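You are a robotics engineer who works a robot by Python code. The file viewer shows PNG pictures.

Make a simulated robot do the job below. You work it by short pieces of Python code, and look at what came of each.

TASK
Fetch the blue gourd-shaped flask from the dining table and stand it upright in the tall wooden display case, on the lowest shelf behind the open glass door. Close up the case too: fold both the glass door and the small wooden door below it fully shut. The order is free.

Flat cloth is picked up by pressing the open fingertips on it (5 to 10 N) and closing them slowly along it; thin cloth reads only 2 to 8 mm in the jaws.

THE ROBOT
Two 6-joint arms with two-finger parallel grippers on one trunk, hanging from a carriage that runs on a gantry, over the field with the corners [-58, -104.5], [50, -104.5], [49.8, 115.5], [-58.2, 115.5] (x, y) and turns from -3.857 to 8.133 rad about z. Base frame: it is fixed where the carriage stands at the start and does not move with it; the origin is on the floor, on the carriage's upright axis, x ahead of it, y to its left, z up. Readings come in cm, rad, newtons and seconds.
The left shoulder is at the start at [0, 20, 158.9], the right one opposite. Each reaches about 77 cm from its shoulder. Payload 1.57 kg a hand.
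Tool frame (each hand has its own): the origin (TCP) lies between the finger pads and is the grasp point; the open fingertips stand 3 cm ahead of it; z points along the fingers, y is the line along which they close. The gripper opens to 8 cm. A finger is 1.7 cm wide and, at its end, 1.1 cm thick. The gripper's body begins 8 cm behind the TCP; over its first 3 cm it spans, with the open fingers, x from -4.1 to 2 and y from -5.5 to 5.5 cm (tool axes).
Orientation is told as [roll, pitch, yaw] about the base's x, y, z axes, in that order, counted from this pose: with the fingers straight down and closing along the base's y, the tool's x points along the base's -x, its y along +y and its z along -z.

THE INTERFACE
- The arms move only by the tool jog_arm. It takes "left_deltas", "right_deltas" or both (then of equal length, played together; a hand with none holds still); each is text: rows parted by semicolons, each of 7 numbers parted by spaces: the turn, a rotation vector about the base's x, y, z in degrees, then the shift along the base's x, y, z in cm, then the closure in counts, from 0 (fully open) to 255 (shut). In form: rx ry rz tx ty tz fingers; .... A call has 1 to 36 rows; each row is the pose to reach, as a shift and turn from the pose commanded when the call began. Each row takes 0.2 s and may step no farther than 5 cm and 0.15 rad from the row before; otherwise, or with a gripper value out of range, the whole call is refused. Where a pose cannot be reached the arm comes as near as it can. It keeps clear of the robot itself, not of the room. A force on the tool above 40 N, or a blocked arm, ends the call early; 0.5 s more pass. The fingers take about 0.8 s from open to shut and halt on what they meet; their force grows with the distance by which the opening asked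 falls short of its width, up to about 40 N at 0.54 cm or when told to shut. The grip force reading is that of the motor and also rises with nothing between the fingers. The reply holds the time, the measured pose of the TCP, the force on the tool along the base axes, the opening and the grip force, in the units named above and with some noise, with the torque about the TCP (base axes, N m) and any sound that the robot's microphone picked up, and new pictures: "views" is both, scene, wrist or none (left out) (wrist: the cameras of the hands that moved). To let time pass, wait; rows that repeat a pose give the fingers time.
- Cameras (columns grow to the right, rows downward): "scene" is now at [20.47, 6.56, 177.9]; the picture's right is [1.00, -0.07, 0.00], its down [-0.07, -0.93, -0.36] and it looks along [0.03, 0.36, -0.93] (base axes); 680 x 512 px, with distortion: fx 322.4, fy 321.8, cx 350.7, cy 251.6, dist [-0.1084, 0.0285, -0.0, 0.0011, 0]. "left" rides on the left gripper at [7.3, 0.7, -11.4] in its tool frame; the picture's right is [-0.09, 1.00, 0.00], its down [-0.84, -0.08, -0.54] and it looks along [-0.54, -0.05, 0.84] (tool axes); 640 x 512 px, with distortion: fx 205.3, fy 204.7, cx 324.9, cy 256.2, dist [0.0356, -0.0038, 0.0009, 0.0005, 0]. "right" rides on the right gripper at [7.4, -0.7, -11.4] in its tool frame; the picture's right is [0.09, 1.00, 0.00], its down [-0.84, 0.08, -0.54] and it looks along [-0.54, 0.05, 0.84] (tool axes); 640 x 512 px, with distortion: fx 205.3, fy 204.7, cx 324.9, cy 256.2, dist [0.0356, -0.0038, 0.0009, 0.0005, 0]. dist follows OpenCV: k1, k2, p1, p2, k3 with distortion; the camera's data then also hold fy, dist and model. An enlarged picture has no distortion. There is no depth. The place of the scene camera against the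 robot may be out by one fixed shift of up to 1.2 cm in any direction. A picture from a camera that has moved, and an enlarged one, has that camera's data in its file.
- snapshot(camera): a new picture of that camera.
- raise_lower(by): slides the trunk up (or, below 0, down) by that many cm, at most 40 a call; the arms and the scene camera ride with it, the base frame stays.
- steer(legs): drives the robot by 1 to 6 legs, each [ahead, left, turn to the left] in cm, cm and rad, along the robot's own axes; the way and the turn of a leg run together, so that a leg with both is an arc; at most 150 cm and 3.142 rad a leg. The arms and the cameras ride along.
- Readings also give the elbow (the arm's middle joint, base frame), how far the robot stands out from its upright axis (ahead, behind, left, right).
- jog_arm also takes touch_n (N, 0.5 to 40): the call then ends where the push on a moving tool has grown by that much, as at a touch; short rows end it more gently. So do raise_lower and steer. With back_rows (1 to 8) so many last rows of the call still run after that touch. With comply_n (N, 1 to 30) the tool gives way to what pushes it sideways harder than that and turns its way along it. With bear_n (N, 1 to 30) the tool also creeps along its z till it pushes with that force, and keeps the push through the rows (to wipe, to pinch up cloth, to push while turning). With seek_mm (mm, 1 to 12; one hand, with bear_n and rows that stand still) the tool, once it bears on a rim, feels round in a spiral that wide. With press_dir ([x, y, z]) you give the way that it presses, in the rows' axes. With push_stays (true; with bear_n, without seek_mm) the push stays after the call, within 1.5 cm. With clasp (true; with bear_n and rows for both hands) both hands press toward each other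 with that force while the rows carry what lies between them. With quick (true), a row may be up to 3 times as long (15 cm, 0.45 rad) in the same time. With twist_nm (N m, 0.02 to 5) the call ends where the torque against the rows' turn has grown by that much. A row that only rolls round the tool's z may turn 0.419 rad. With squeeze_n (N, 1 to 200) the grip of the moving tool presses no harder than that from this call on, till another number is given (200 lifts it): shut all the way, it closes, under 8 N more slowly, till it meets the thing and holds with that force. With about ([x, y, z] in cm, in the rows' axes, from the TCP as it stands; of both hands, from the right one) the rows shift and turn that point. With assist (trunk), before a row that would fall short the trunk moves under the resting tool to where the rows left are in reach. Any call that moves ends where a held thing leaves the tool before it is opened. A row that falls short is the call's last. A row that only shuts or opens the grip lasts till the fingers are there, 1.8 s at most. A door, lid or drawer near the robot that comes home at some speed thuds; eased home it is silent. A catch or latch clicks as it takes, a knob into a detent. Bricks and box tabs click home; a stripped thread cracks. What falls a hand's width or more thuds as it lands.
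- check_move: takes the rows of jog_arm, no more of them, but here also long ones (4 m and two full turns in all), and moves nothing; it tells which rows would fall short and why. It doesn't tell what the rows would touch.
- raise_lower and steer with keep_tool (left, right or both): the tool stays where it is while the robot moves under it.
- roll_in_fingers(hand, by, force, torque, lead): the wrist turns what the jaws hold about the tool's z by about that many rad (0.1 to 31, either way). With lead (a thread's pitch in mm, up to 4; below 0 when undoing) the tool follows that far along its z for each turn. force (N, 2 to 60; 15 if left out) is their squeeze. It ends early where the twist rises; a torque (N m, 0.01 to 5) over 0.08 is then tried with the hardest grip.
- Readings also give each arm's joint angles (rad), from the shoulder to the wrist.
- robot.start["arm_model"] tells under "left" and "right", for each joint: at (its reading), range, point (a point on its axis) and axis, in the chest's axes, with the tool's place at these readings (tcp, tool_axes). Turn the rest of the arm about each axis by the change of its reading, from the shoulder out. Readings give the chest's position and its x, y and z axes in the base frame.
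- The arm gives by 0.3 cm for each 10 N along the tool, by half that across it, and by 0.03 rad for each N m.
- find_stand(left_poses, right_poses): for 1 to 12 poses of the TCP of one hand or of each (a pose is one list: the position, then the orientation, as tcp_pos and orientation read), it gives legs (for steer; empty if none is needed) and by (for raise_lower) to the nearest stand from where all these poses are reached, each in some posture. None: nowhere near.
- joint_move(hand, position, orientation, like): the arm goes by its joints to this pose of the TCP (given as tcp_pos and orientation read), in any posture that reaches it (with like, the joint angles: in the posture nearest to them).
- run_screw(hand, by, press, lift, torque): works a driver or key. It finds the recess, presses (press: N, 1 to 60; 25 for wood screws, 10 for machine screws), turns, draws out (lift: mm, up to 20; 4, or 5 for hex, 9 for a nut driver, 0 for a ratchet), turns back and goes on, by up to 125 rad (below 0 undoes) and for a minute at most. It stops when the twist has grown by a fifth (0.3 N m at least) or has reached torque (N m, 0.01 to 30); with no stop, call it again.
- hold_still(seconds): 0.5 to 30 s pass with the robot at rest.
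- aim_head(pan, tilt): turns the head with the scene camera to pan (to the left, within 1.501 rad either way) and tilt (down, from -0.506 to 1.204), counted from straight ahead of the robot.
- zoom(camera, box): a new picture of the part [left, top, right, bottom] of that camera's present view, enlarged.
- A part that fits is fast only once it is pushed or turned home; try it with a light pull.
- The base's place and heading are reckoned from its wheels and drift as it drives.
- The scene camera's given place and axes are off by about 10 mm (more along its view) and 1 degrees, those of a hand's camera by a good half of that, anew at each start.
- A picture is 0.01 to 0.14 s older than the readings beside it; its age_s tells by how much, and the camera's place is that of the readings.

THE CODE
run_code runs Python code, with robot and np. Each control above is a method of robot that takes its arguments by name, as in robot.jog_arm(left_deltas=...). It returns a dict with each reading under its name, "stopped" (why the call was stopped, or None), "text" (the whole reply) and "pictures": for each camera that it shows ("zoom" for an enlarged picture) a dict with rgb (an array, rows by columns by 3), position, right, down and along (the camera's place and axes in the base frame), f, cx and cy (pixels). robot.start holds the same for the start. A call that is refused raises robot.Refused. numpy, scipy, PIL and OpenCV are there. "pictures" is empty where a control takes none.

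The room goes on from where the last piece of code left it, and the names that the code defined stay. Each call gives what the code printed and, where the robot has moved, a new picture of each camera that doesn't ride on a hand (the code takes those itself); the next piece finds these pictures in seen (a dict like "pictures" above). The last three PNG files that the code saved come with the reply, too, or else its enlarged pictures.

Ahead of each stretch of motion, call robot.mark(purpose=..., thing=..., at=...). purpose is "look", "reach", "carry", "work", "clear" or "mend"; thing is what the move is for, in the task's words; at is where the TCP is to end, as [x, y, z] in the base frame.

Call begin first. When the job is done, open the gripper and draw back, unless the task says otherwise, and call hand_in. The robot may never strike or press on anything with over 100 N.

Request:
begin()

```text
The code runs in /workdir/runs/start0.
time_s: 0.0
left_tcp_pos: [32.01, 20.02, 99.89]
left_orientation: [0.0, -0.503, 0.0]
left_wrist_force: [0.2, 0.7, 0.6]
left_moment: [0.01, -0.02, 0.0]
left_opening: 8.0
left_finger_force: 0.1
left_joint angles: [0.0, -0.136, 0.0, 1.473, -0.002, -0.836, 0.002]
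left_elbow: [-0.69, 20.05, 128.6]
right_tcp_pos: [33.56, 2.25, 99.97]
right_orientation: [0.0, 0.0, 0.0]
right_wrist_force: [-0.5, -0.5, 0.2]
right_moment: [-0.02, -0.02, 0.0]
right_opening: 7.99
right_finger_force: 0.0
right_joint angles: [-0.583, 0.737, 0.0, 0.223, 0.0, -0.96, 0.583]
right_elbow: [19.32, -7.52, 138.65]
trunk travel left (down, up): [-58.9, 4.7]
robot x, y, heading: [0.14, 0.23, 0.002]
stands out: [38.6, 9.4, 26.3, 28.7]
chest position: [0.01, -0.06, 158.9]
chest axes: [[1.0, 0.0, 0.0], [0.0, 1.0, 0.0], [0.0, 0.0, 1.0]]
head pan, tilt: [1.499, 1.201]
at 0 s; pictures: scene
```

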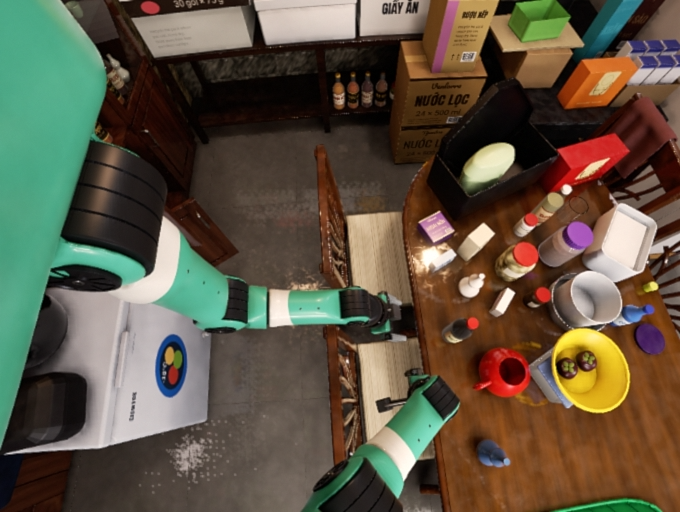

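```python
import json
def show(d, depth=0):
    for k,v in d.items():
        if k=='pictures':
            for c,p in v.items():
                print(c,{kk:(vv if kk!='rgb' else vv.shape) for kk,vv in p.items()})
        elif k!='text': print(k,':',v)
show(robot.start)
z=robot.zoom(camera='scene',box=[440,400,560,500])
show(z)
z=robot.zoom(camera='scene',box=[60,20,300,280])
print([m for m in dir(robot) if not m.startswith('_')])
```

```text
stopped : None
time_s : 0.0
left_tcp_pos : [32.01, 20.02, 99.89]
left_orientation : [0.0, -0.503, 0.0]
left_wrist_force : [0.2, 0.7, 0.6]
left_moment : [0.01, -0.02, 0.0]
left_opening : 8.0
left_finger_force : 0.1
left_joint angles : [0.0, -0.136, 0.0, 1.473, -0.002, -0.836, 0.002]
left_elbow : [-0.69, 20.05, 128.6]
right_tcp_pos : [33.56, 2.25, 99.97]
right_orientation : [0.0, 0.0, 0.0]
right_wrist_force : [-0.5, -0.5, 0.2]
right_moment : [-0.02, -0.02, 0.0]
right_opening : 7.99
right_finger_force : 0.0
right_joint angles : [-0.583, 0.737, 0.0, 0.223, 0.0, -0.96, 0.583]
right_elbow : [19.32, -7.52, 138.65]
trunk travel left (down, up) : [-58.9, 4.7]
robot x, y, heading : [0.14, 0.23, 0.002]
stands out : [38.6, 9.4, 26.3, 28.7]
chest position : [0.01, -0.06, 158.9]
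chest axes : [[1.0, 0.0, 0.0], [0.0, 1.0, 0.0], [0.0, 0.0, 1.0]]
head pan, tilt : [1.499, 1.201]
scene {'position': array([ 20.47,   6.56, 177.9 ]), 'right': array([ 0.9975, -0.0707,  0.    ]), 'down': array([-0.0659, -0.9297, -0.3624]), 'along': array([ 0.0256,  0.3614, -0.932 ]), 'f': 322.4, 'cx': 350.7, 'cy': 251.6, 'fy': 321.8, 'dist': array([-0.1084,  0.0285, -0.    ,  0.0011,  0.    ]), 'model': 'radial', 'age_s': 0.047, 'rgb': (512, 680, 3)}
right {'position': array([ 26.11,   1.55, 111.3 ]), 'right': array([-9.270e-02,  9.957e-01,  3.000e-04]), 'down': array([0.8365, 0.0778, 0.5423]), 'along': array([ 0.54  ,  0.0504, -0.8402]), 'f': 205.3, 'cx': 324.9, 'cy': 256.2, 'fy': 204.7, 'dist': array([ 0.0356, -0.0038,  0.0009,  0.0005,  0.    ]), 'model': 'radial', 'age_s': 0.036, 'rgb': (512, 640, 3)}
left {'position': array([ 20.16,  20.62, 106.74]), 'right': array([0.0808, 0.9957, 0.0451]), 'down': array([ 0.474 , -0.0781,  0.8771]), 'along': array([ 0.8769, -0.0496, -0.4782]), 'f': 205.3, 'cx': 324.9, 'cy': 256.2, 'fy': 204.7, 'dist': array([ 0.0356, -0.0038,  0.0009,  0.0005,  0.    ]), 'model': 'radial', 'age_s': 0.016, 'rgb': (512, 640, 3)}
arm_model : {'left': {'at': [-0.00035, -0.13614, 0.0, 1.47253, -0.00122, -0.83566, 0.00087], 'range': [[-1.8675, 1.8675], [-1.15192, 2.16421], [0.0, 0.0], [0.03491, 2.56563], [-2.86234, 2.86234], [-0.95993, 2.00713], [-3.00197, 3.00197]], 'point': [[0.0, 19.96, 9.52], [0.0, 19.96, 0.0], [-1.23, 19.96, -9.0], [-0.8, 19.96, -30.46], [5.74, 19.96, -35.46], [21.29, 19.95, -39.18], [24.65, 19.96, -45.32]], 'axis': [[0.0, 0.0, 1.0], [-0.0003, -1.0, 0.0], [0.0, 0.0, 0.0], [-0.0003, -1.0, 0.0], [-0.9726, 0.0003, 0.2324], [-0.0006, -1.0, -0.0011], [-0.48, -0.0007, 0.8773]], 'slides': [False, False, False, False, False, False, False], 'tcp':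 [32.09, 19.97, -58.91], 'tool_axes': [[-0.8773, 0.0001, -0.48], [-0.0003, 1.0, 0.0007], [0.48, 0.0007, -0.8773]]}, 'right': {'at': [-0.58346, 0.73705, 0.0, 0.22288, -0.00017, -0.95993, 0.58346], 'range': [[-1.8675, 1.8675], [-1.15192, 2.16421], [0.0, 0.0], [0.03491, 2.56563], [-2.86234, 2.86234], [-0.95993, 2.00713], [-3.00197, 3.00197]], 'point': [[0.0, -19.96, 9.52], [0.0, -19.96, 0.0], [5.1, -16.59, -6.73], [19.05, -7.38, -20.18], [22.6, -5.04, -27.23], [33.53, 2.18, -36.4], [33.53, 2.18, -43.4]], 'axis': [[0.0, 0.0, -1.0], [0.551, -0.8345, 0.0], [0.0, 0.0, 0.0], [0.551, -0.8345, 0.0], [0.6836, 0.4514, -0.5735], [0.551, -0.8345, 0.0001], [0.0001, 0.0, -1.0]], 'slides': [False, False, False, False, False, False, False], 'tcp': [33.53, 2.18, -58.9], 'tool_axes': [[-1.0, -0.0001, -0.0001], [-0.0001, 1.0, 0.0], [0.0001, 0.0, -1.0]]}}
stopped : None
4.29 times; it has an f, cx and cy of its own : 
zoom {'position': array([ 20.47,   6.56, 177.9 ]), 'right': array([ 0.9975, -0.0707,  0.    ]), 'down': array([-0.0659, -0.9297, -0.3624]), 'along': array([ 0.0256,  0.3614, -0.932 ]), 'f': 1382.2, 'cx': -348.2, 'cy': -657.2, 'age_s': 0.047, 'rgb': (513, 680, 3)}
['Refused', 'start']
at 0 s; pictures: 002_zoom.png, 003_zoom.png
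```

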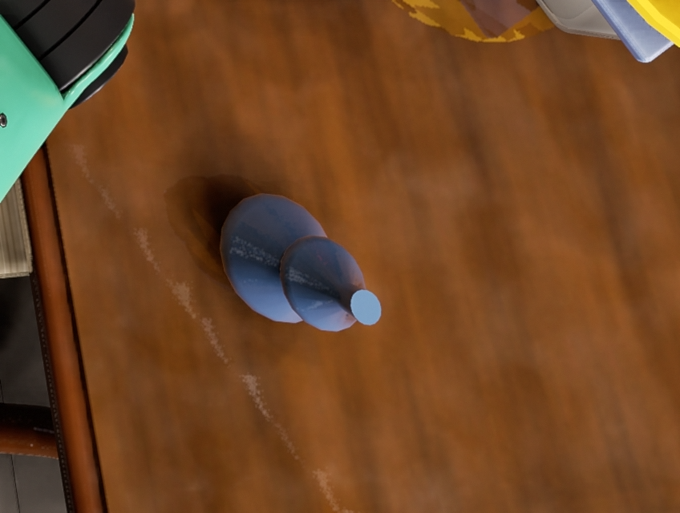

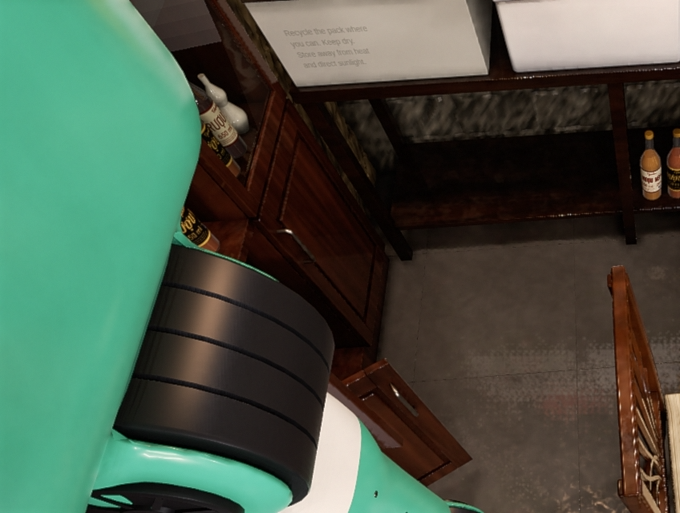

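```python
import cv2, numpy as np
from PIL import Image
from scipy.spatial.transform import Rotation as R
np.set_printoptions(precision=2,suppress=True)
def save(p,name,scale=1):
    im=Image.fromarray(np.asarray(p['rgb']).astype(np.uint8))
    if scale!=1: im=im.resize((int(im.width*scale),int(im.height*scale)),Image.LANCZOS)
    im.save(name)
def ray(p,u,v):
    f=p['f'];fy=p.get('fy',f)
    if 'dist' in p and p['dist'] is not None:
        K=np.array([[f,0,p['cx']],[0,fy,p['cy']],[0,0,1.]])
        x,y=cv2.undistortPointsIter(np.array([[[u,v]]],float),K,np.array(p['dist'],float),None,None,(3,100,1e-9))[0,0]
    else: x,y=(u-p['cx'])/f,(v-p['cy'])/fy
    d=x*np.array(p['right'])+y*np.array(p['down'])+np.array(p['along'])
    return np.array(p['position'],float),d/np.linalg.norm(d)
def onplane(p,u,v,val,ax=2):
    o,d=ray(p,u,v);return o+d*(val-o[ax])/d[ax]
def proj(p,P):
    P=np.array(P,float)-p['position']
    x,y,z=P@p['right'],P@p['down'],P@p['along']
    x/=z;y/=z
    if 'dist' in p and p['dist'] is not None:
        k1,k2,p1,p2,k3=p['dist'];r2=x*x+y*y;s=1+k1*r2+k2*r2*r2+k3*r2**3
        x,y=x*s+2*p1*x*y+p2*(r2+2*x*x),y*s+p1*(r2+2*y*y)+2*p2*x*y
    return np.array([p['f']*x+p['cx'],p.get('fy',p['f'])*y+p['cy']])
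def tri(*obs):
    A=np.zeros((3,3));b=np.zeros(3);rs=[]
    for p,u,v in obs:
        o,d=ray(p,u,v);M=np.eye(3)-np.outer(d,d);A+=M;b+=M@o;rs.append((o,M))
    X=np.linalg.solve(A,b)
    return X,[round(float(np.linalg.norm(M@(X-o))),2) for o,M in rs]
S0=robot.start['pictures']['scene'];L0=robot.start['pictures']['left'];R0=robot.start['pictures']['right']
save(L0,'l0.png',1.5);save(R0,'r0.png',1.5);save(S0,'s0.png',2)
```

```text
at 0 s; pictures: l0.png, r0.png, s0.png
```

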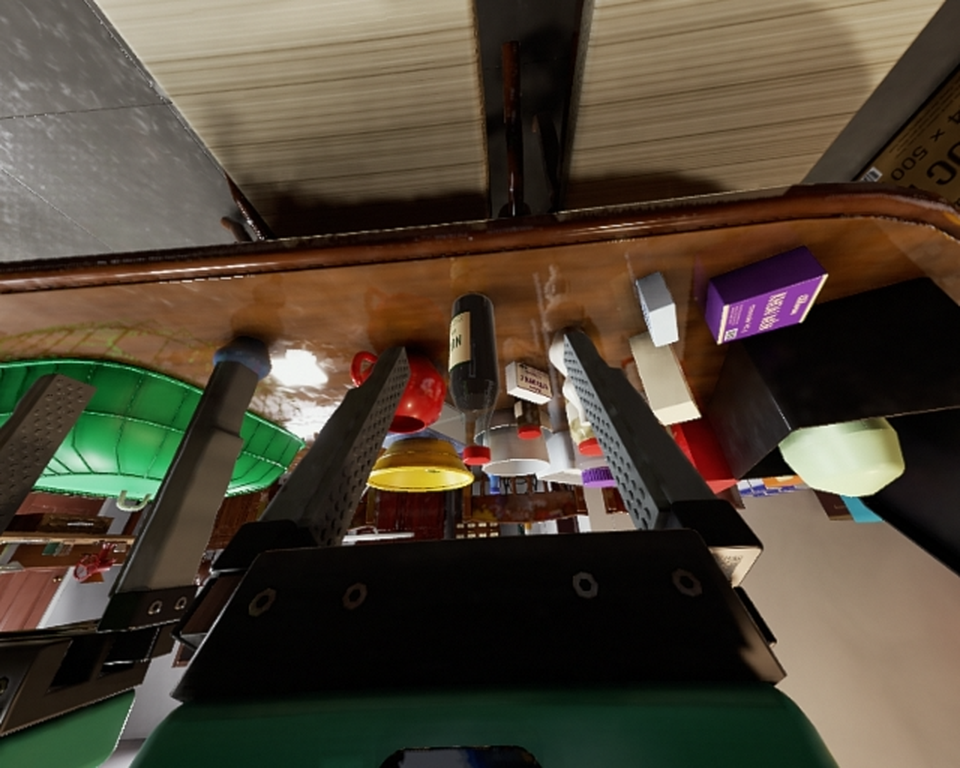

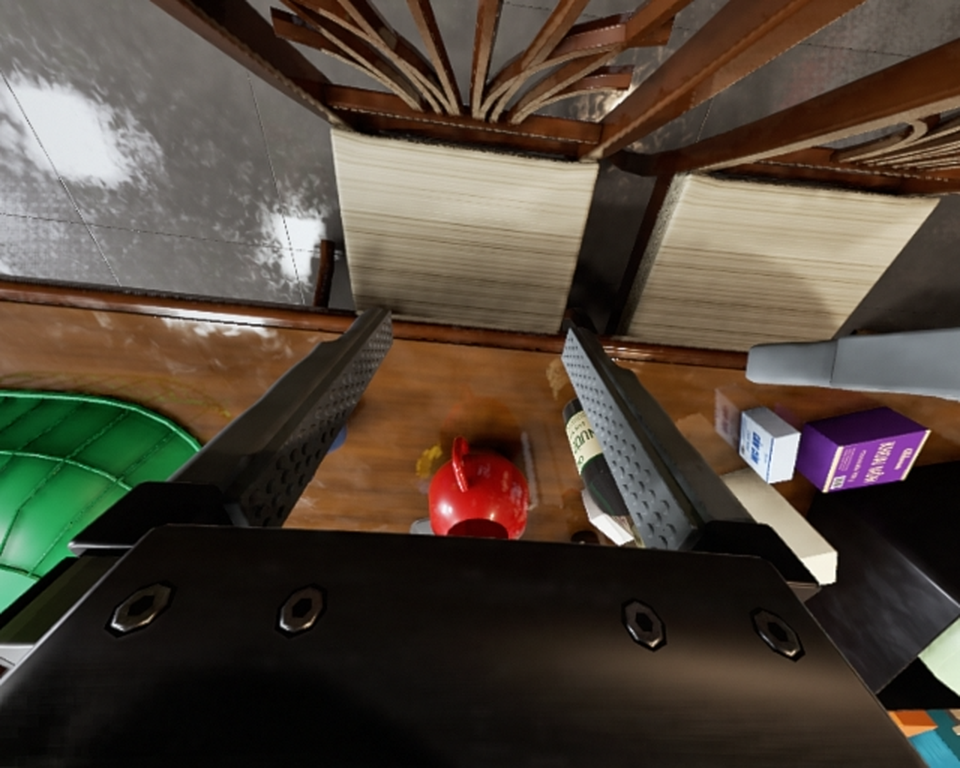

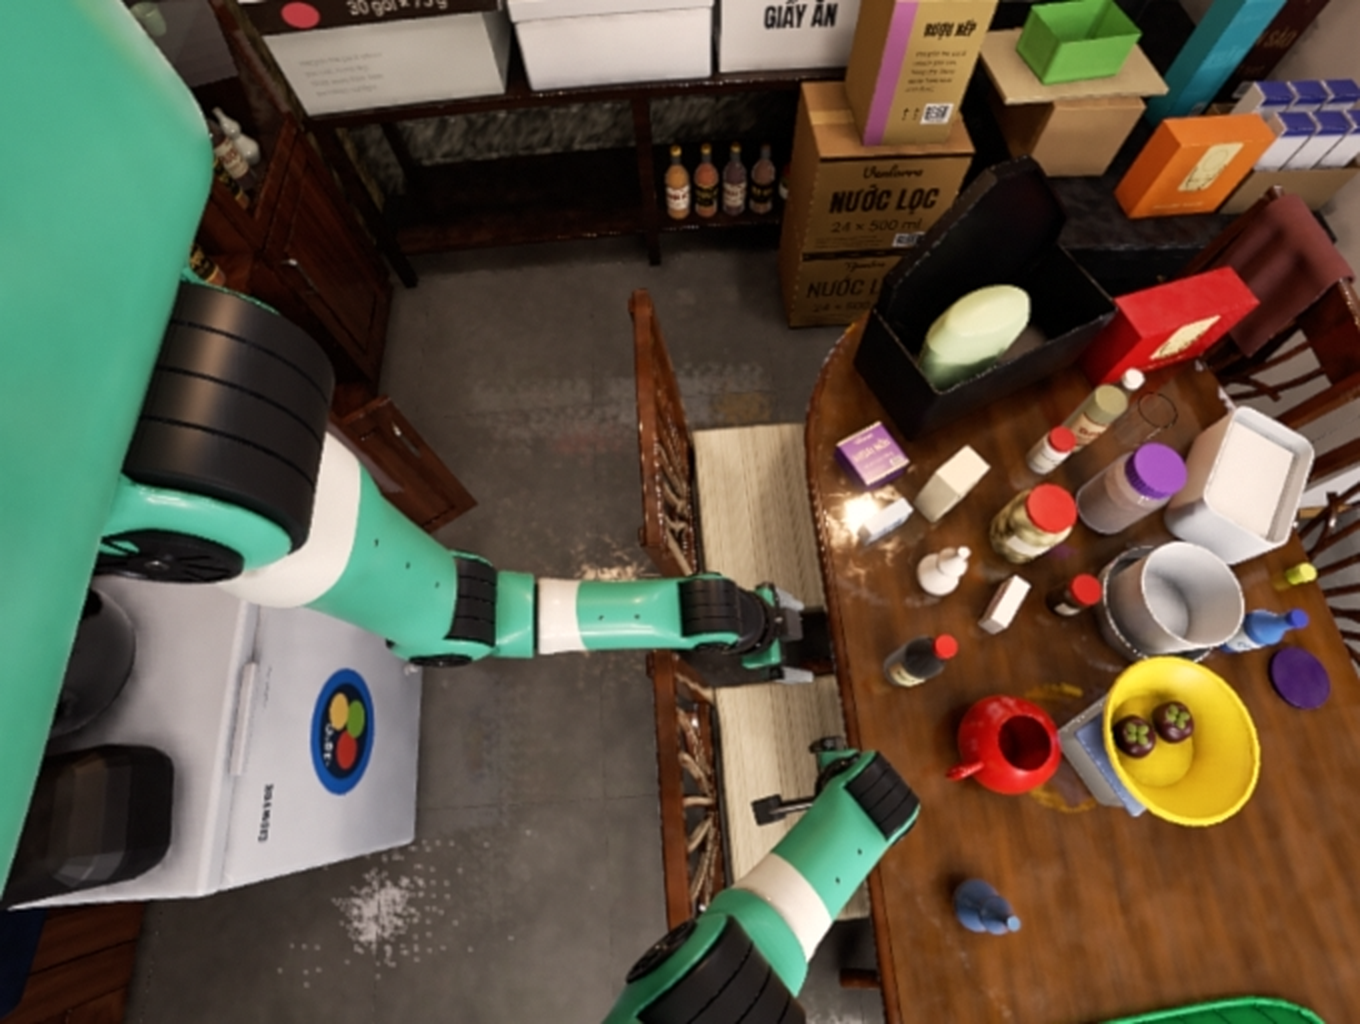

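```python
print('cap',tri((S0,946/2,647/2),(L0,476/1.5,456/1.5)))
print('purple top corner', tri((S0,884/2,423/2),(L0,828/1.5,275/1.5)), tri((S0,884/2,423/2),(R0,929/1.5,430/1.5)))
for h in (74,76,78,80): print(h,onplane(S0,975/2,905/2,h), onplane(L0,241/1.5,350/1.5,h))
robot.mark(purpose='look',thing='blue gourd-shaped flask',at=[33.6,2.2,100])
r=robot.aim_head(pan=-0.5,tilt=1.0)
S1=r['pictures']['scene'];show(r)
save(S1,'s1.png',2)
```

```text
cap (array([51.91, 16.73, 97.74]), [0.53, 0.53])
purple top corner (array([54.55, 60.5 , 77.18]), [2.87, 2.87]) (array([50.94, 56.7 , 81.86]), [3.99, 3.99])
74 [ 58.59 -18.77  74.  ] [ 61.01 -23.5   74.  ]
76 [ 57.86 -18.28  76.  ] [ 58.52 -20.81  76.  ]
78 [ 57.12 -17.79  78.  ] [ 56.02 -18.11  78.  ]
80 [ 56.39 -17.3   80.  ] [ 53.53 -15.42  80.  ]
stopped : None
time_s : 2.3
left_tcp_pos : [32.01, 20.02, 99.89]
left_orientation : [0.0, -0.503, 0.0]
left_wrist_force : [0.0, -0.5, -1.3]
left_moment : [0.03, -0.01, -0.02]
left_opening : 8.0
left_finger_force : 0.0
left_joint angles : [0.0, -0.136, 0.0, 1.473, -0.002, -0.836, 0.002]
left_elbow : [-0.69, 20.05, 128.6]
right_tcp_pos : [33.56, 2.25, 99.97]
right_orientation : [0.0, 0.0, 0.0]
right_wrist_force : [0.2, 0.8, 0.0]
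right_moment : [-0.01, 0.0, -0.01]
right_opening : 7.99
right_finger_force : 0.1
right_joint angles : [-0.583, 0.737, 0.0, 0.223, 0.0, -0.96, 0.583]
right_elbow : [19.32, -7.52, 138.65]
trunk travel left (down, up) : [-58.9, 4.7]
robot x, y, heading : [0.14, 0.23, 0.002]
stands out : [38.6, 9.4, 26.3, 28.7]
chest position : [0.01, -0.06, 158.9]
chest axes : [[1.0, 0.0, 0.0], [0.0, 1.0, 0.0], [0.0, 0.0, 1.0]]
head pan, tilt : [-0.499, 0.998]
scene {'position': array([ 27.41,  -4.03, 179.42]), 'right': array([-0.48, -0.88,  0.  ]), 'down': array([-0.74,  0.4 , -0.54]), 'along': array([ 0.48, -0.26, -0.84]), 'f': 322.4, 'cx': 350.7, 'cy': 251.6, 'fy': 321.8, 'dist': array([-0.11,  0.03, -0.  ,  0.  ,  0.  ]), 'model': 'radial', 'age_s': 0.018, 'rgb': (512, 680, 3)}
at 2 s; pictures: scene, s1.png
```

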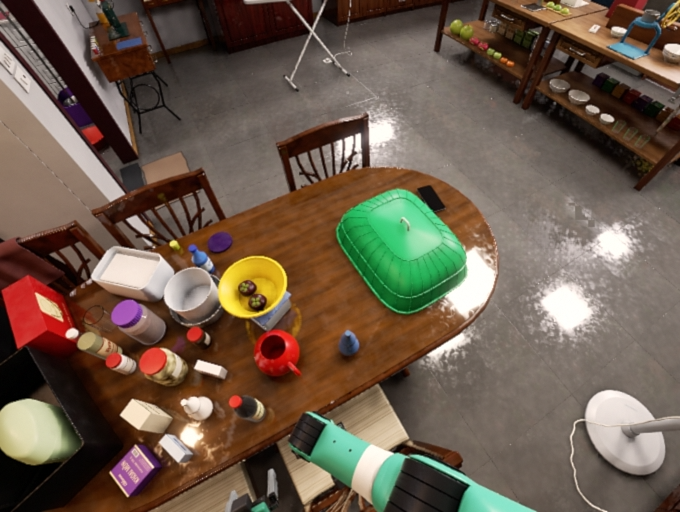

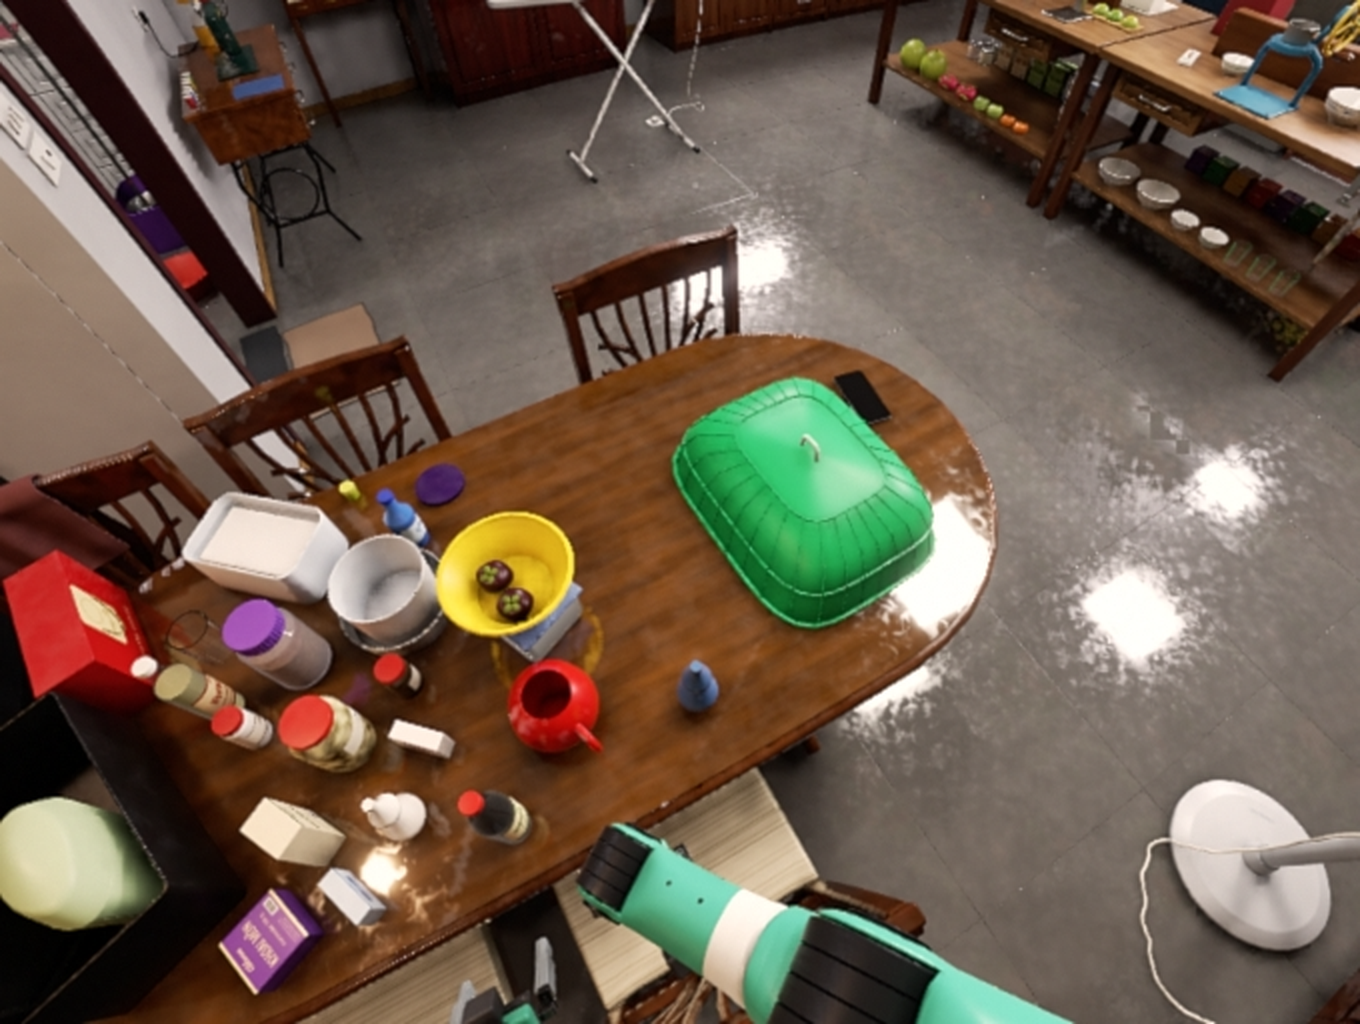

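```python
Z1=robot.zoom(camera='scene',box=[309,310,389,370])['pictures']['zoom']
ZL=robot.zoom(camera='left',box=[110,200,230,296])['pictures']['zoom']
ZR=robot.zoom(camera='right',box=[170,240,290,336])['pictures']['zoom']
Z0={'position': np.array([ 20.47,   6.56, 177.9 ]), 'right': np.array([ 0.9975, -0.0707,  0.    ]), 'down': np.array([-0.0659, -0.9297, -0.3624]), 'along': np.array([ 0.0256,  0.3614, -0.932 ]), 'f': 1382.2, 'cx': -348.2, 'cy': -657.2}
```

```text
at 2 s; pictures: 006_zoom.png, 007_zoom.png, 008_zoom.png
```

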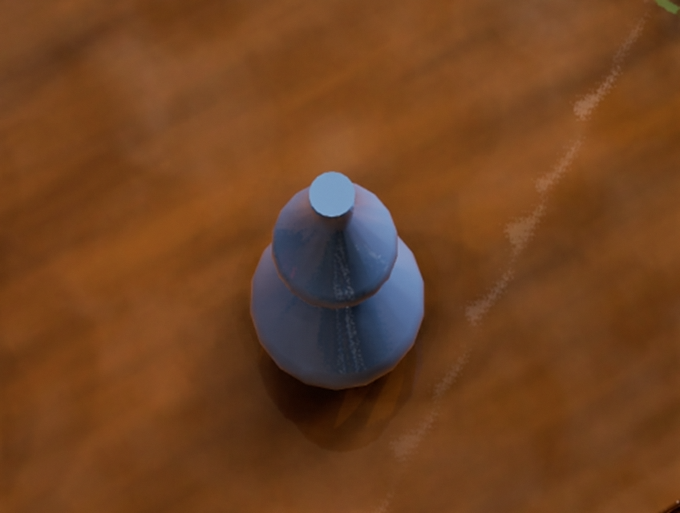

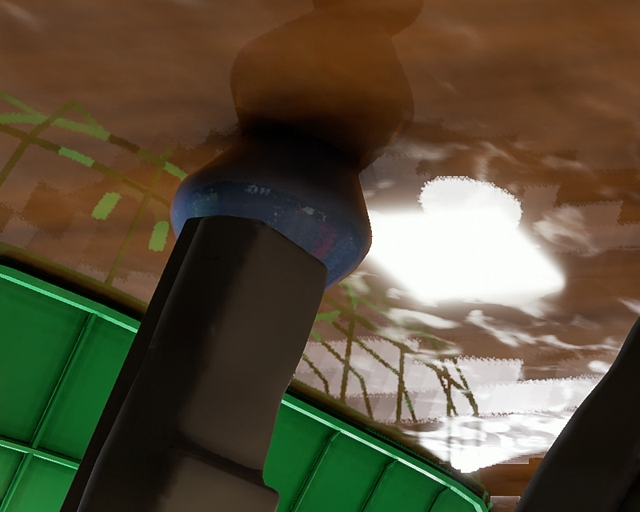

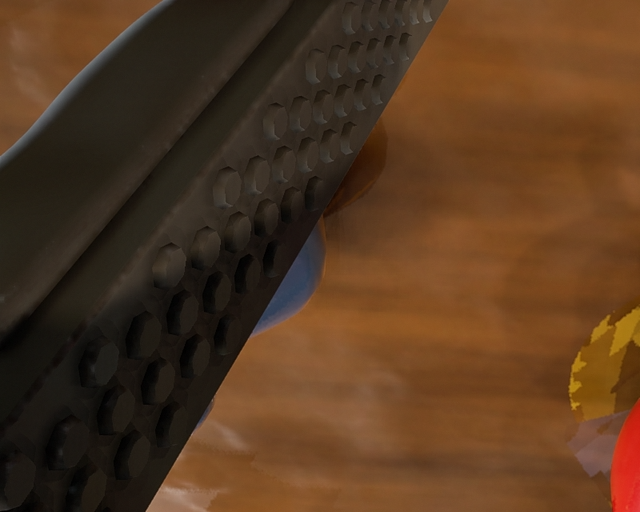

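```python
print('top',tri((Z0,366,307),(Z1,332,194)))
print('low bulb',tri((Z0,277,258),(Z1,337,305),(ZL,271,228)))
print('low bulb',tri((Z0,277,258),(ZL,271,228)))
print('low bulb',tri((Z1,337,305),(ZL,271,228)))
c=tri((Z0,277,258),(Z1,337,305),(ZL,271,228))[0]
for nm,(u,v,w) in dict(top=(332,194,46),up=(335,245,125),low=(337,305,174)).items():
    o,d=ray(Z1,u,v)
    t=((c-o)[:2]@d[:2])/(d[:2]@d[:2]);P=o+t*d
    print(nm,P,'dia',w*((P-o)@Z1['along'])/Z1['f'])
for nm,(u,v) in dict(top=(366,307),up=(323,284),low=(277,258)).items():
    o,d=ray(Z0,u,v)
    t=((c-o)[:2]@d[:2])/(d[:2]@d[:2]);P=o+t*d
    print(nm,P)
# base
o,d=ray(ZL,299,146);t=((c-o)[:2]@d[:2])/(d[:2]@d[:2]);print('base',o+t*d)
print('cap',tri((S0,946/2,647/2),(S1,472/2,803/2),(L0,476/1.5,456/1.5)))
print('cap',tri((S0,946/2,647/2),(S1,472/2,803/2)))
print('seat corner',tri((S1,757/2,768/2),(R0,353/1.5,308/1.5)))
for h in (90,95,100): print(h,'chair far post top',onplane(S0,641/2,292/2,h),'near post',onplane(S1,920/2,920/2,h))
```

```text
top (array([ 51.31, -14.99, 101.95]), [1.19, 1.19])
low bulb (array([ 54.73, -16.78,  81.27]), [1.38, 1.88, 0.76])
low bulb (array([ 56.43, -17.32,  80.37]), [0.11, 0.11])
low bulb (array([ 53.72, -16.36,  81.48]), [1.2, 1.2])
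top [ 54.23 -17.75  89.19] dia 1.5863675236079666
up [ 54.2  -17.81  83.53] dia 4.533345055164734
low [ 54.18 -17.83  76.07] dia 6.718643835106953
top [ 55.16 -16.12  94.88]
up [ 55.09 -16.22  90.15]
low [ 55.05 -16.29  84.34]
base [ 55.19 -16.34  77.08]
cap (array([50.49, 16.28, 98.04]), [1.11, 1.61, 1.13])
cap (array([ 48.29,  14.58, 104.42]), [1.14, 1.14])
seat corner (array([ 42.72, -20.22,  63.21]), [2.73, 2.73])
90 chair far post top [15.35 79.9  90.  ] near post [ 12.54 -25.99  90.  ]
95 chair far post top [15.64 75.73 95.  ] near post [ 13.37 -24.76  95.  ]
100 chair far post top [ 15.93  71.56 100.  ] near post [ 14.2  -23.53 100.  ]
at 2 s; pictures: none, as the robot has not moved
```

```python
def rays_arr(p,uv):
    uv=np.asarray(uv,float).reshape(-1,1,2)
    f=p['f'];fy=p.get('fy',f)
    if p.get('dist') is not None:
        K=np.array([[f,0,p['cx']],[0,fy,p['cy']],[0,0,1.]])
        xy=cv2.undistortPointsIter(uv,K,np.array(p['dist'],float),None,None,(3,100,1e-9))[:,0]
    else: xy=(uv[:,0]-[p['cx'],p['cy']])/[f,fy]
    return np.c_[xy,np.ones(len(xy))]
def Rm(p): 
    M=np.c_[p['right'],p['down'],p['along']];u,s,vt=np.linalg.svd(M);return u@vt
def projs(p,P):
    Q=(np.asarray(P,float).reshape(-1,3)-p['position'])@Rm(p)
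    x=Q[:,0]/Q[:,2];y=Q[:,1]/Q[:,2]
    if p.get('dist') is not None:
        k1,k2,p1,p2,k3=p['dist'];r2=x*x+y*y;s=1+k1*r2+k2*r2*r2+k3*r2**3
        x,y=x*s+2*p1*x*y+p2*(r2+2*x*x),y*s+p1*(r2+2*y*y)+2*p2*x*y
    out=np.c_[p['f']*x+p['cx'],p.get('fy',p['f'])*y+p['cy']]
    out[Q[:,2]<=0]=-1e4
    return out
def ortho(p,z,x0,x1,y0,y1,s=6):
    xs=np.arange(x0,x1,1/s);ys=np.arange(y1,y0,-1/s)
    X,Y=np.meshgrid(xs,ys);P=np.c_[X.ravel(),Y.ravel(),np.full(X.size,z)]
    uv=projs(p,P).astype(np.float32).reshape(X.shape+(2,))
    return cv2.remap(np.asarray(p['rgb']).astype(np.uint8),uv[...,0],uv[...,1],cv2.INTER_CUBIC),uv
a,uva=ortho(S0,85,0,150,-40,80,5);b,uvb=ortho(S1,85,0,150,-40,80,5)
Image.fromarray(np.hstack([a,b])).save('o.png')
ZF=robot.zoom(camera='scene',box=[200,430,310,512])['pictures']['zoom'];save(ZF,'zf.png')
im=Image.fromarray(S0['rgb']).crop((360,270,440,360)).resize((800,900),Image.BICUBIC);im.save('c.png')
print(projs(S0,[[32.01+3*.48,24,99.89-3*.877],[32.01+3*.48,16,99.89-3*.877]]))
print(projs(ZF,[[32.01+3*.48,24,99.89-3*.877],[32.01+3*.48,16,99.89-3*.877]]))
print(projs(L0,[[32.01+3*.48,24,99.89-3*.877],[32.01+3*.48,16,99.89-3*.877]])*1.5)
print(projs(R0,[[33.56,6.25,96.97],[33.56,-1.75,96.97],[32.01+3*.48,16,99.89-3*.877]])*1.5)
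```

```text
[[396.69 299.2 ]
 [400.47 330.79]]
[[166.89 362.71]
 [363.78 241.73]]
[[564.72 340.47]
 [413.06 353.28]]
[[562.85 362.15]
 [410.09 349.56]
 [749.43 377.8 ]]
at 2 s; pictures: o.png, zf.png, c.png
```

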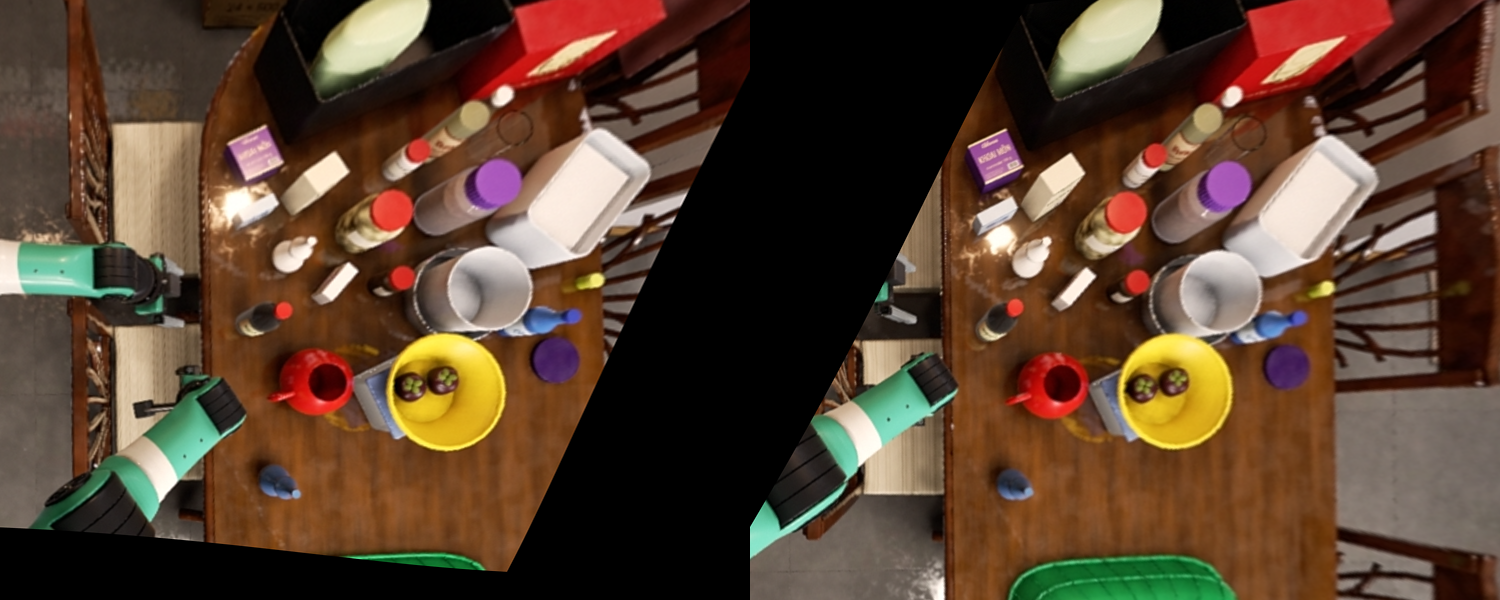

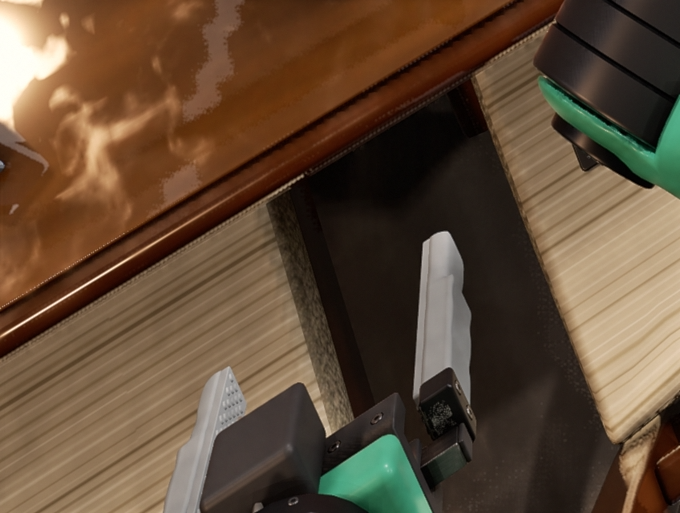

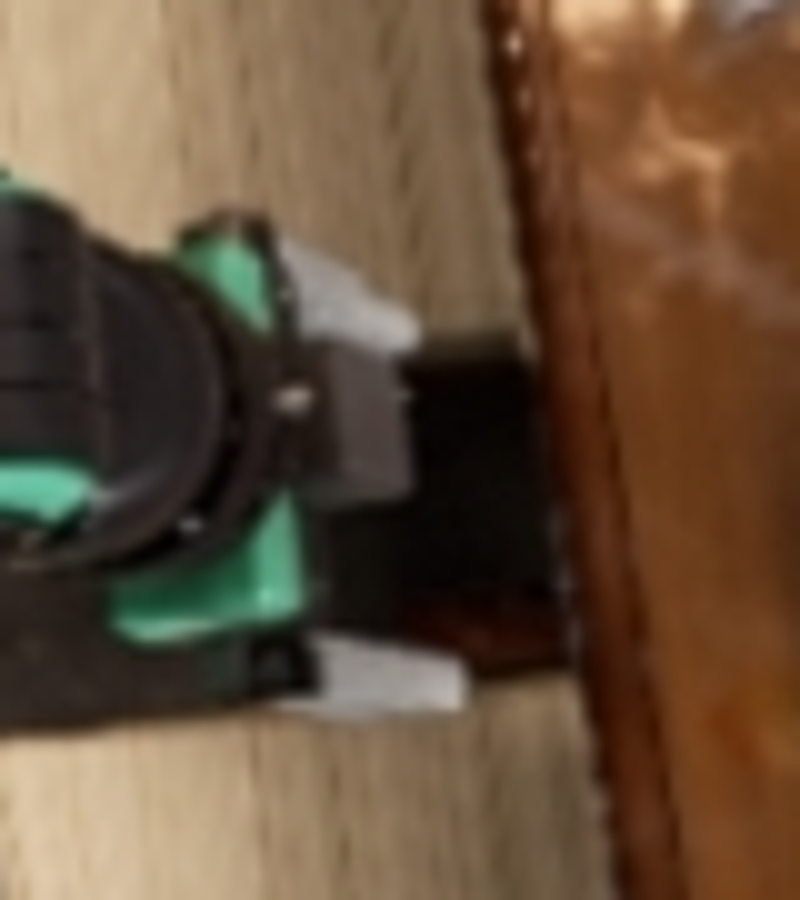

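```python
from scipy.optimize import least_squares
def match(a,b,uva,uvb,n=400,w=9,srch=30,thr=0.9):
    ga=cv2.cvtColor(a,cv2.COLOR_RGB2GRAY);pts=cv2.goodFeaturesToTrack(ga,n,0.02,8)[:,0].astype(int);out=[]
    for x,y in pts:
        if min(x,y)<w+srch or x>=a.shape[1]-w-srch or y>=a.shape[0]-w-srch: continue
        T=a[y-w:y+w+1,x-w:x+w+1];W=b[y-w-srch:y+w+srch+1,x-w-srch:x+w+srch+1]
        if (T.sum(2)==0).mean()>0.02: continue
        m=cv2.matchTemplate(W,T,cv2.TM_CCOEFF_NORMED);_,mx,_,(i,j)=cv2.minMaxLoc(m)
        if mx<thr or i in(0,2*srch) or j in (0,2*srch): continue
        dx=0.5*(m[j,i-1]-m[j,i+1])/(m[j,i-1]-2*m[j,i]+m[j,i+1]);dy=0.5*(m[j-1,i]-m[j+1,i])/(m[j-1,i]-2*m[j,i]+m[j+1,i])
        xb,yb=x+i-srch+dx,y+j-srch+dy
        ub=cv2.getRectSubPix(uvb[...,0].copy(),(1,1),(float(xb),float(yb)))[0,0];vb=cv2.getRectSubPix(uvb[...,1].copy(),(1,1),(float(xb),float(yb)))[0,0]
        out.append((uva[y,x,0],uva[y,x,1],ub,vb))
    return np.array(out)
M01=match(a,b,uva,uvb);print(len(M01))
for p in (S0,S1,Z0,Z1,ZF): p['cam']='scene';p['head']=0.002
for p in (L0,ZL): p['cam']='left'
for p in (R0,ZR): p['cam']='right'
CAL=np.zeros(21)
def cor(p,c=None):
    c=CAL if c is None else c
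    k={'scene':0,'left':6,'right':12}[p['cam']];M=Rm(p)
    q=dict(p);pos=np.array(p['position'],float)+M@c[k:k+3]
    if k==0: pos=pos+R.from_euler('z',p['head']).apply(c[18:21])
    M=M@R.from_rotvec(np.radians(c[k+3:k+6])).as_matrix()
    q.update(position=pos,right=M[:,0],down=M[:,1],along=M[:,2]);return q
SIG=np.array([.6,.6,1,.7,.7,.7]+[.4,.4,.6,.4,.4,.4]*2+[.5,.5,.5])
tracks=[];known=[]
for u,v,u2,v2 in M01: tracks.append([(S0,u,v,.6),(S1,u2,v2,.6)])
tracks+=[[(Z0,366,307,2),(Z1,332,194,3)],
 [(Z0,277,258,5),(Z1,337,305,8),(ZL,271,228,8)],
 [(S0,946/2-.25,647/2-.25,.7),(S1,472/2-.25,803/2-.25,.7),(L0,477/1.5,459/1.5,1.5)],
 [(S0,1050/2-.25,508/2-.25,.7),(S1,307/2-.25,721/2-.25,.7),(L0,592/1.5,452/1.5,3)],
 [(S0,1085/2-.25,590/2-.25,.7),(S1,391/2-.25,669/2-.25,.7),(L0,529/1.5,436/1.5,1.5)],
]
tipA=[32.01+3*.48,24,99.89-3*.877];tipB=[32.01+3*.48,16,99.89-3*.877]
known+=[(S0,401.3,304.3,tipA,1.5),(S0,405.8,336.2,tipB,1.5),(ZF,229,368,tipA,8),(ZF,428,238,tipB,8)]
def bundle(tracks,known,c0):
    pics={id(o[0]):o[0] for t in tracks for o in t};pics.update({id(k[0]):k[0] for k in known})
    pre=[[ (id(p),rays_arr(p,[u,v])[0],s/p['f']) for p,u,v,s in t] for t in tracks]
    pk=[(id(p),rays_arr(p,[u,v])[0],np.array(P),s/p['f']) for p,u,v,P,s in known]
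    def res(c,ret=False):
        C={k:cor(p,c) for k,p in pics.items()};C={k:(q['position'],Rm(q)) for k,q in C.items()}
        out=[c/SIG];Xs=[]
        for t in pre:
            A=np.zeros((3,3));b=np.zeros(3)
            for k,r,s in t:
                o,M=C[k];d=M@r;d/=np.linalg.norm(d);N=(np.eye(3)-np.outer(d,d))/s**2;A+=N;b+=N@o
            X=np.linalg.solve(A,b);Xs.append(X)
            for k,r,s in t:
                o,M=C[k];q=(X-o)@M;out.append((q[:2]/q[2]-r[:2])/s)
        for k,r,P,s in pk:
            o,M=C[k];q=(P-o)@M;out.append((q[:2]/q[2]-r[:2])/s)
        if ret: return Xs,out
        return np.concatenate(out)
    s=least_squares(res,c0,loss='soft_l1',f_scale=1.5)
    return s.x,res(s.x,True)
CAL,(Xs,out)=bundle(tracks,known,CAL)
print(CAL);print(np.array(Xs[-5:]));print(np.array(out[-18:]).round(1).tolist())
print(np.sort(np.array(Xs)[:,2]).round(0))
im=Image.fromarray(L0['rgb']).crop((400,140,620,340)).resize((1100,1000),Image.BICUBIC);im.save('a.png')
im=Image.fromarray(R0['rgb']).crop((440,200,640,400)).resize((1000,1000),Image.BICUBIC);im.save('b.png')
ZP=robot.zoom(camera='scene',box=[100,385,210,505])['pictures']['zoom'];save(ZP,'c.png');ZP['cam']='scene';ZP['head']=.002
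```

```text
154
[-0.6   0.44 -1.28  0.92 -0.25  0.67 -0.11 -0.14 -0.24  0.11  0.05 -0.1
  0.   -0.    0.    0.    0.   -0.   -0.    0.78  0.06]
[[ 54.07 -15.45  94.23]
 [ 54.35 -15.64  81.75]
 [ 50.66  17.28  98.36]
 [ 73.98  36.96  91.38]
 [ 78.42  25.03  86.88]]
[[-0.6, 0.7], [-0.5, -0.2], [-1.0, -0.6], [0.0, -0.6], [-0.2, 0.5], [-0.5, 0.3], [-0.6, -0.3], [-0.6, 0.0], [0.7, 0.6], [-0.5, 0.7], [2.2, -1.0], [-0.1, 0.4], [-0.5, 0.0], [0.2, -0.1], [-0.4, 0.1], [-0.6, -0.3], [0.2, -0.7], [-0.7, 0.4]]
[53. 62. 62. 66. 71. 72. 72. 73. 73. 74. 75. 75. 76. 77. 77. 77. 78. 78.
 78. 78. 78. 79. 79. 79. 80. 80. 80. 80. 80. 81. 81. 81. 81. 81. 81. 81.
 81. 81. 81. 81. 81. 82. 82. 82. 82. 82. 82. 82. 82. 82. 82. 82. 82. 82.
 82. 82. 83. 83. 83. 83. 83. 83. 83. 83. 83. 83. 83. 84. 84. 84. 84. 84.
 84. 85. 85. 85. 85. 85. 85. 85. 85. 86. 86. 86. 86. 86. 86. 86. 87. 87.
 87. 87. 87. 87. 87. 87. 87. 87. 87. 87. 87. 88. 88. 88. 88. 88. 88. 88.
 89. 89. 89. 89. 89. 89. 89. 89. 89. 90. 90. 90. 90. 90. 90. 90. 90. 90.
 90. 90. 90. 90. 90. 90. 91. 91. 91. 91. 91. 91. 91. 92. 92. 92. 92. 92.
 92. 93. 93. 93. 93. 94. 94. 95. 95. 96. 97. 97. 98. 98. 98.]
at 2 s; pictures: a.png, b.png, c.png
```

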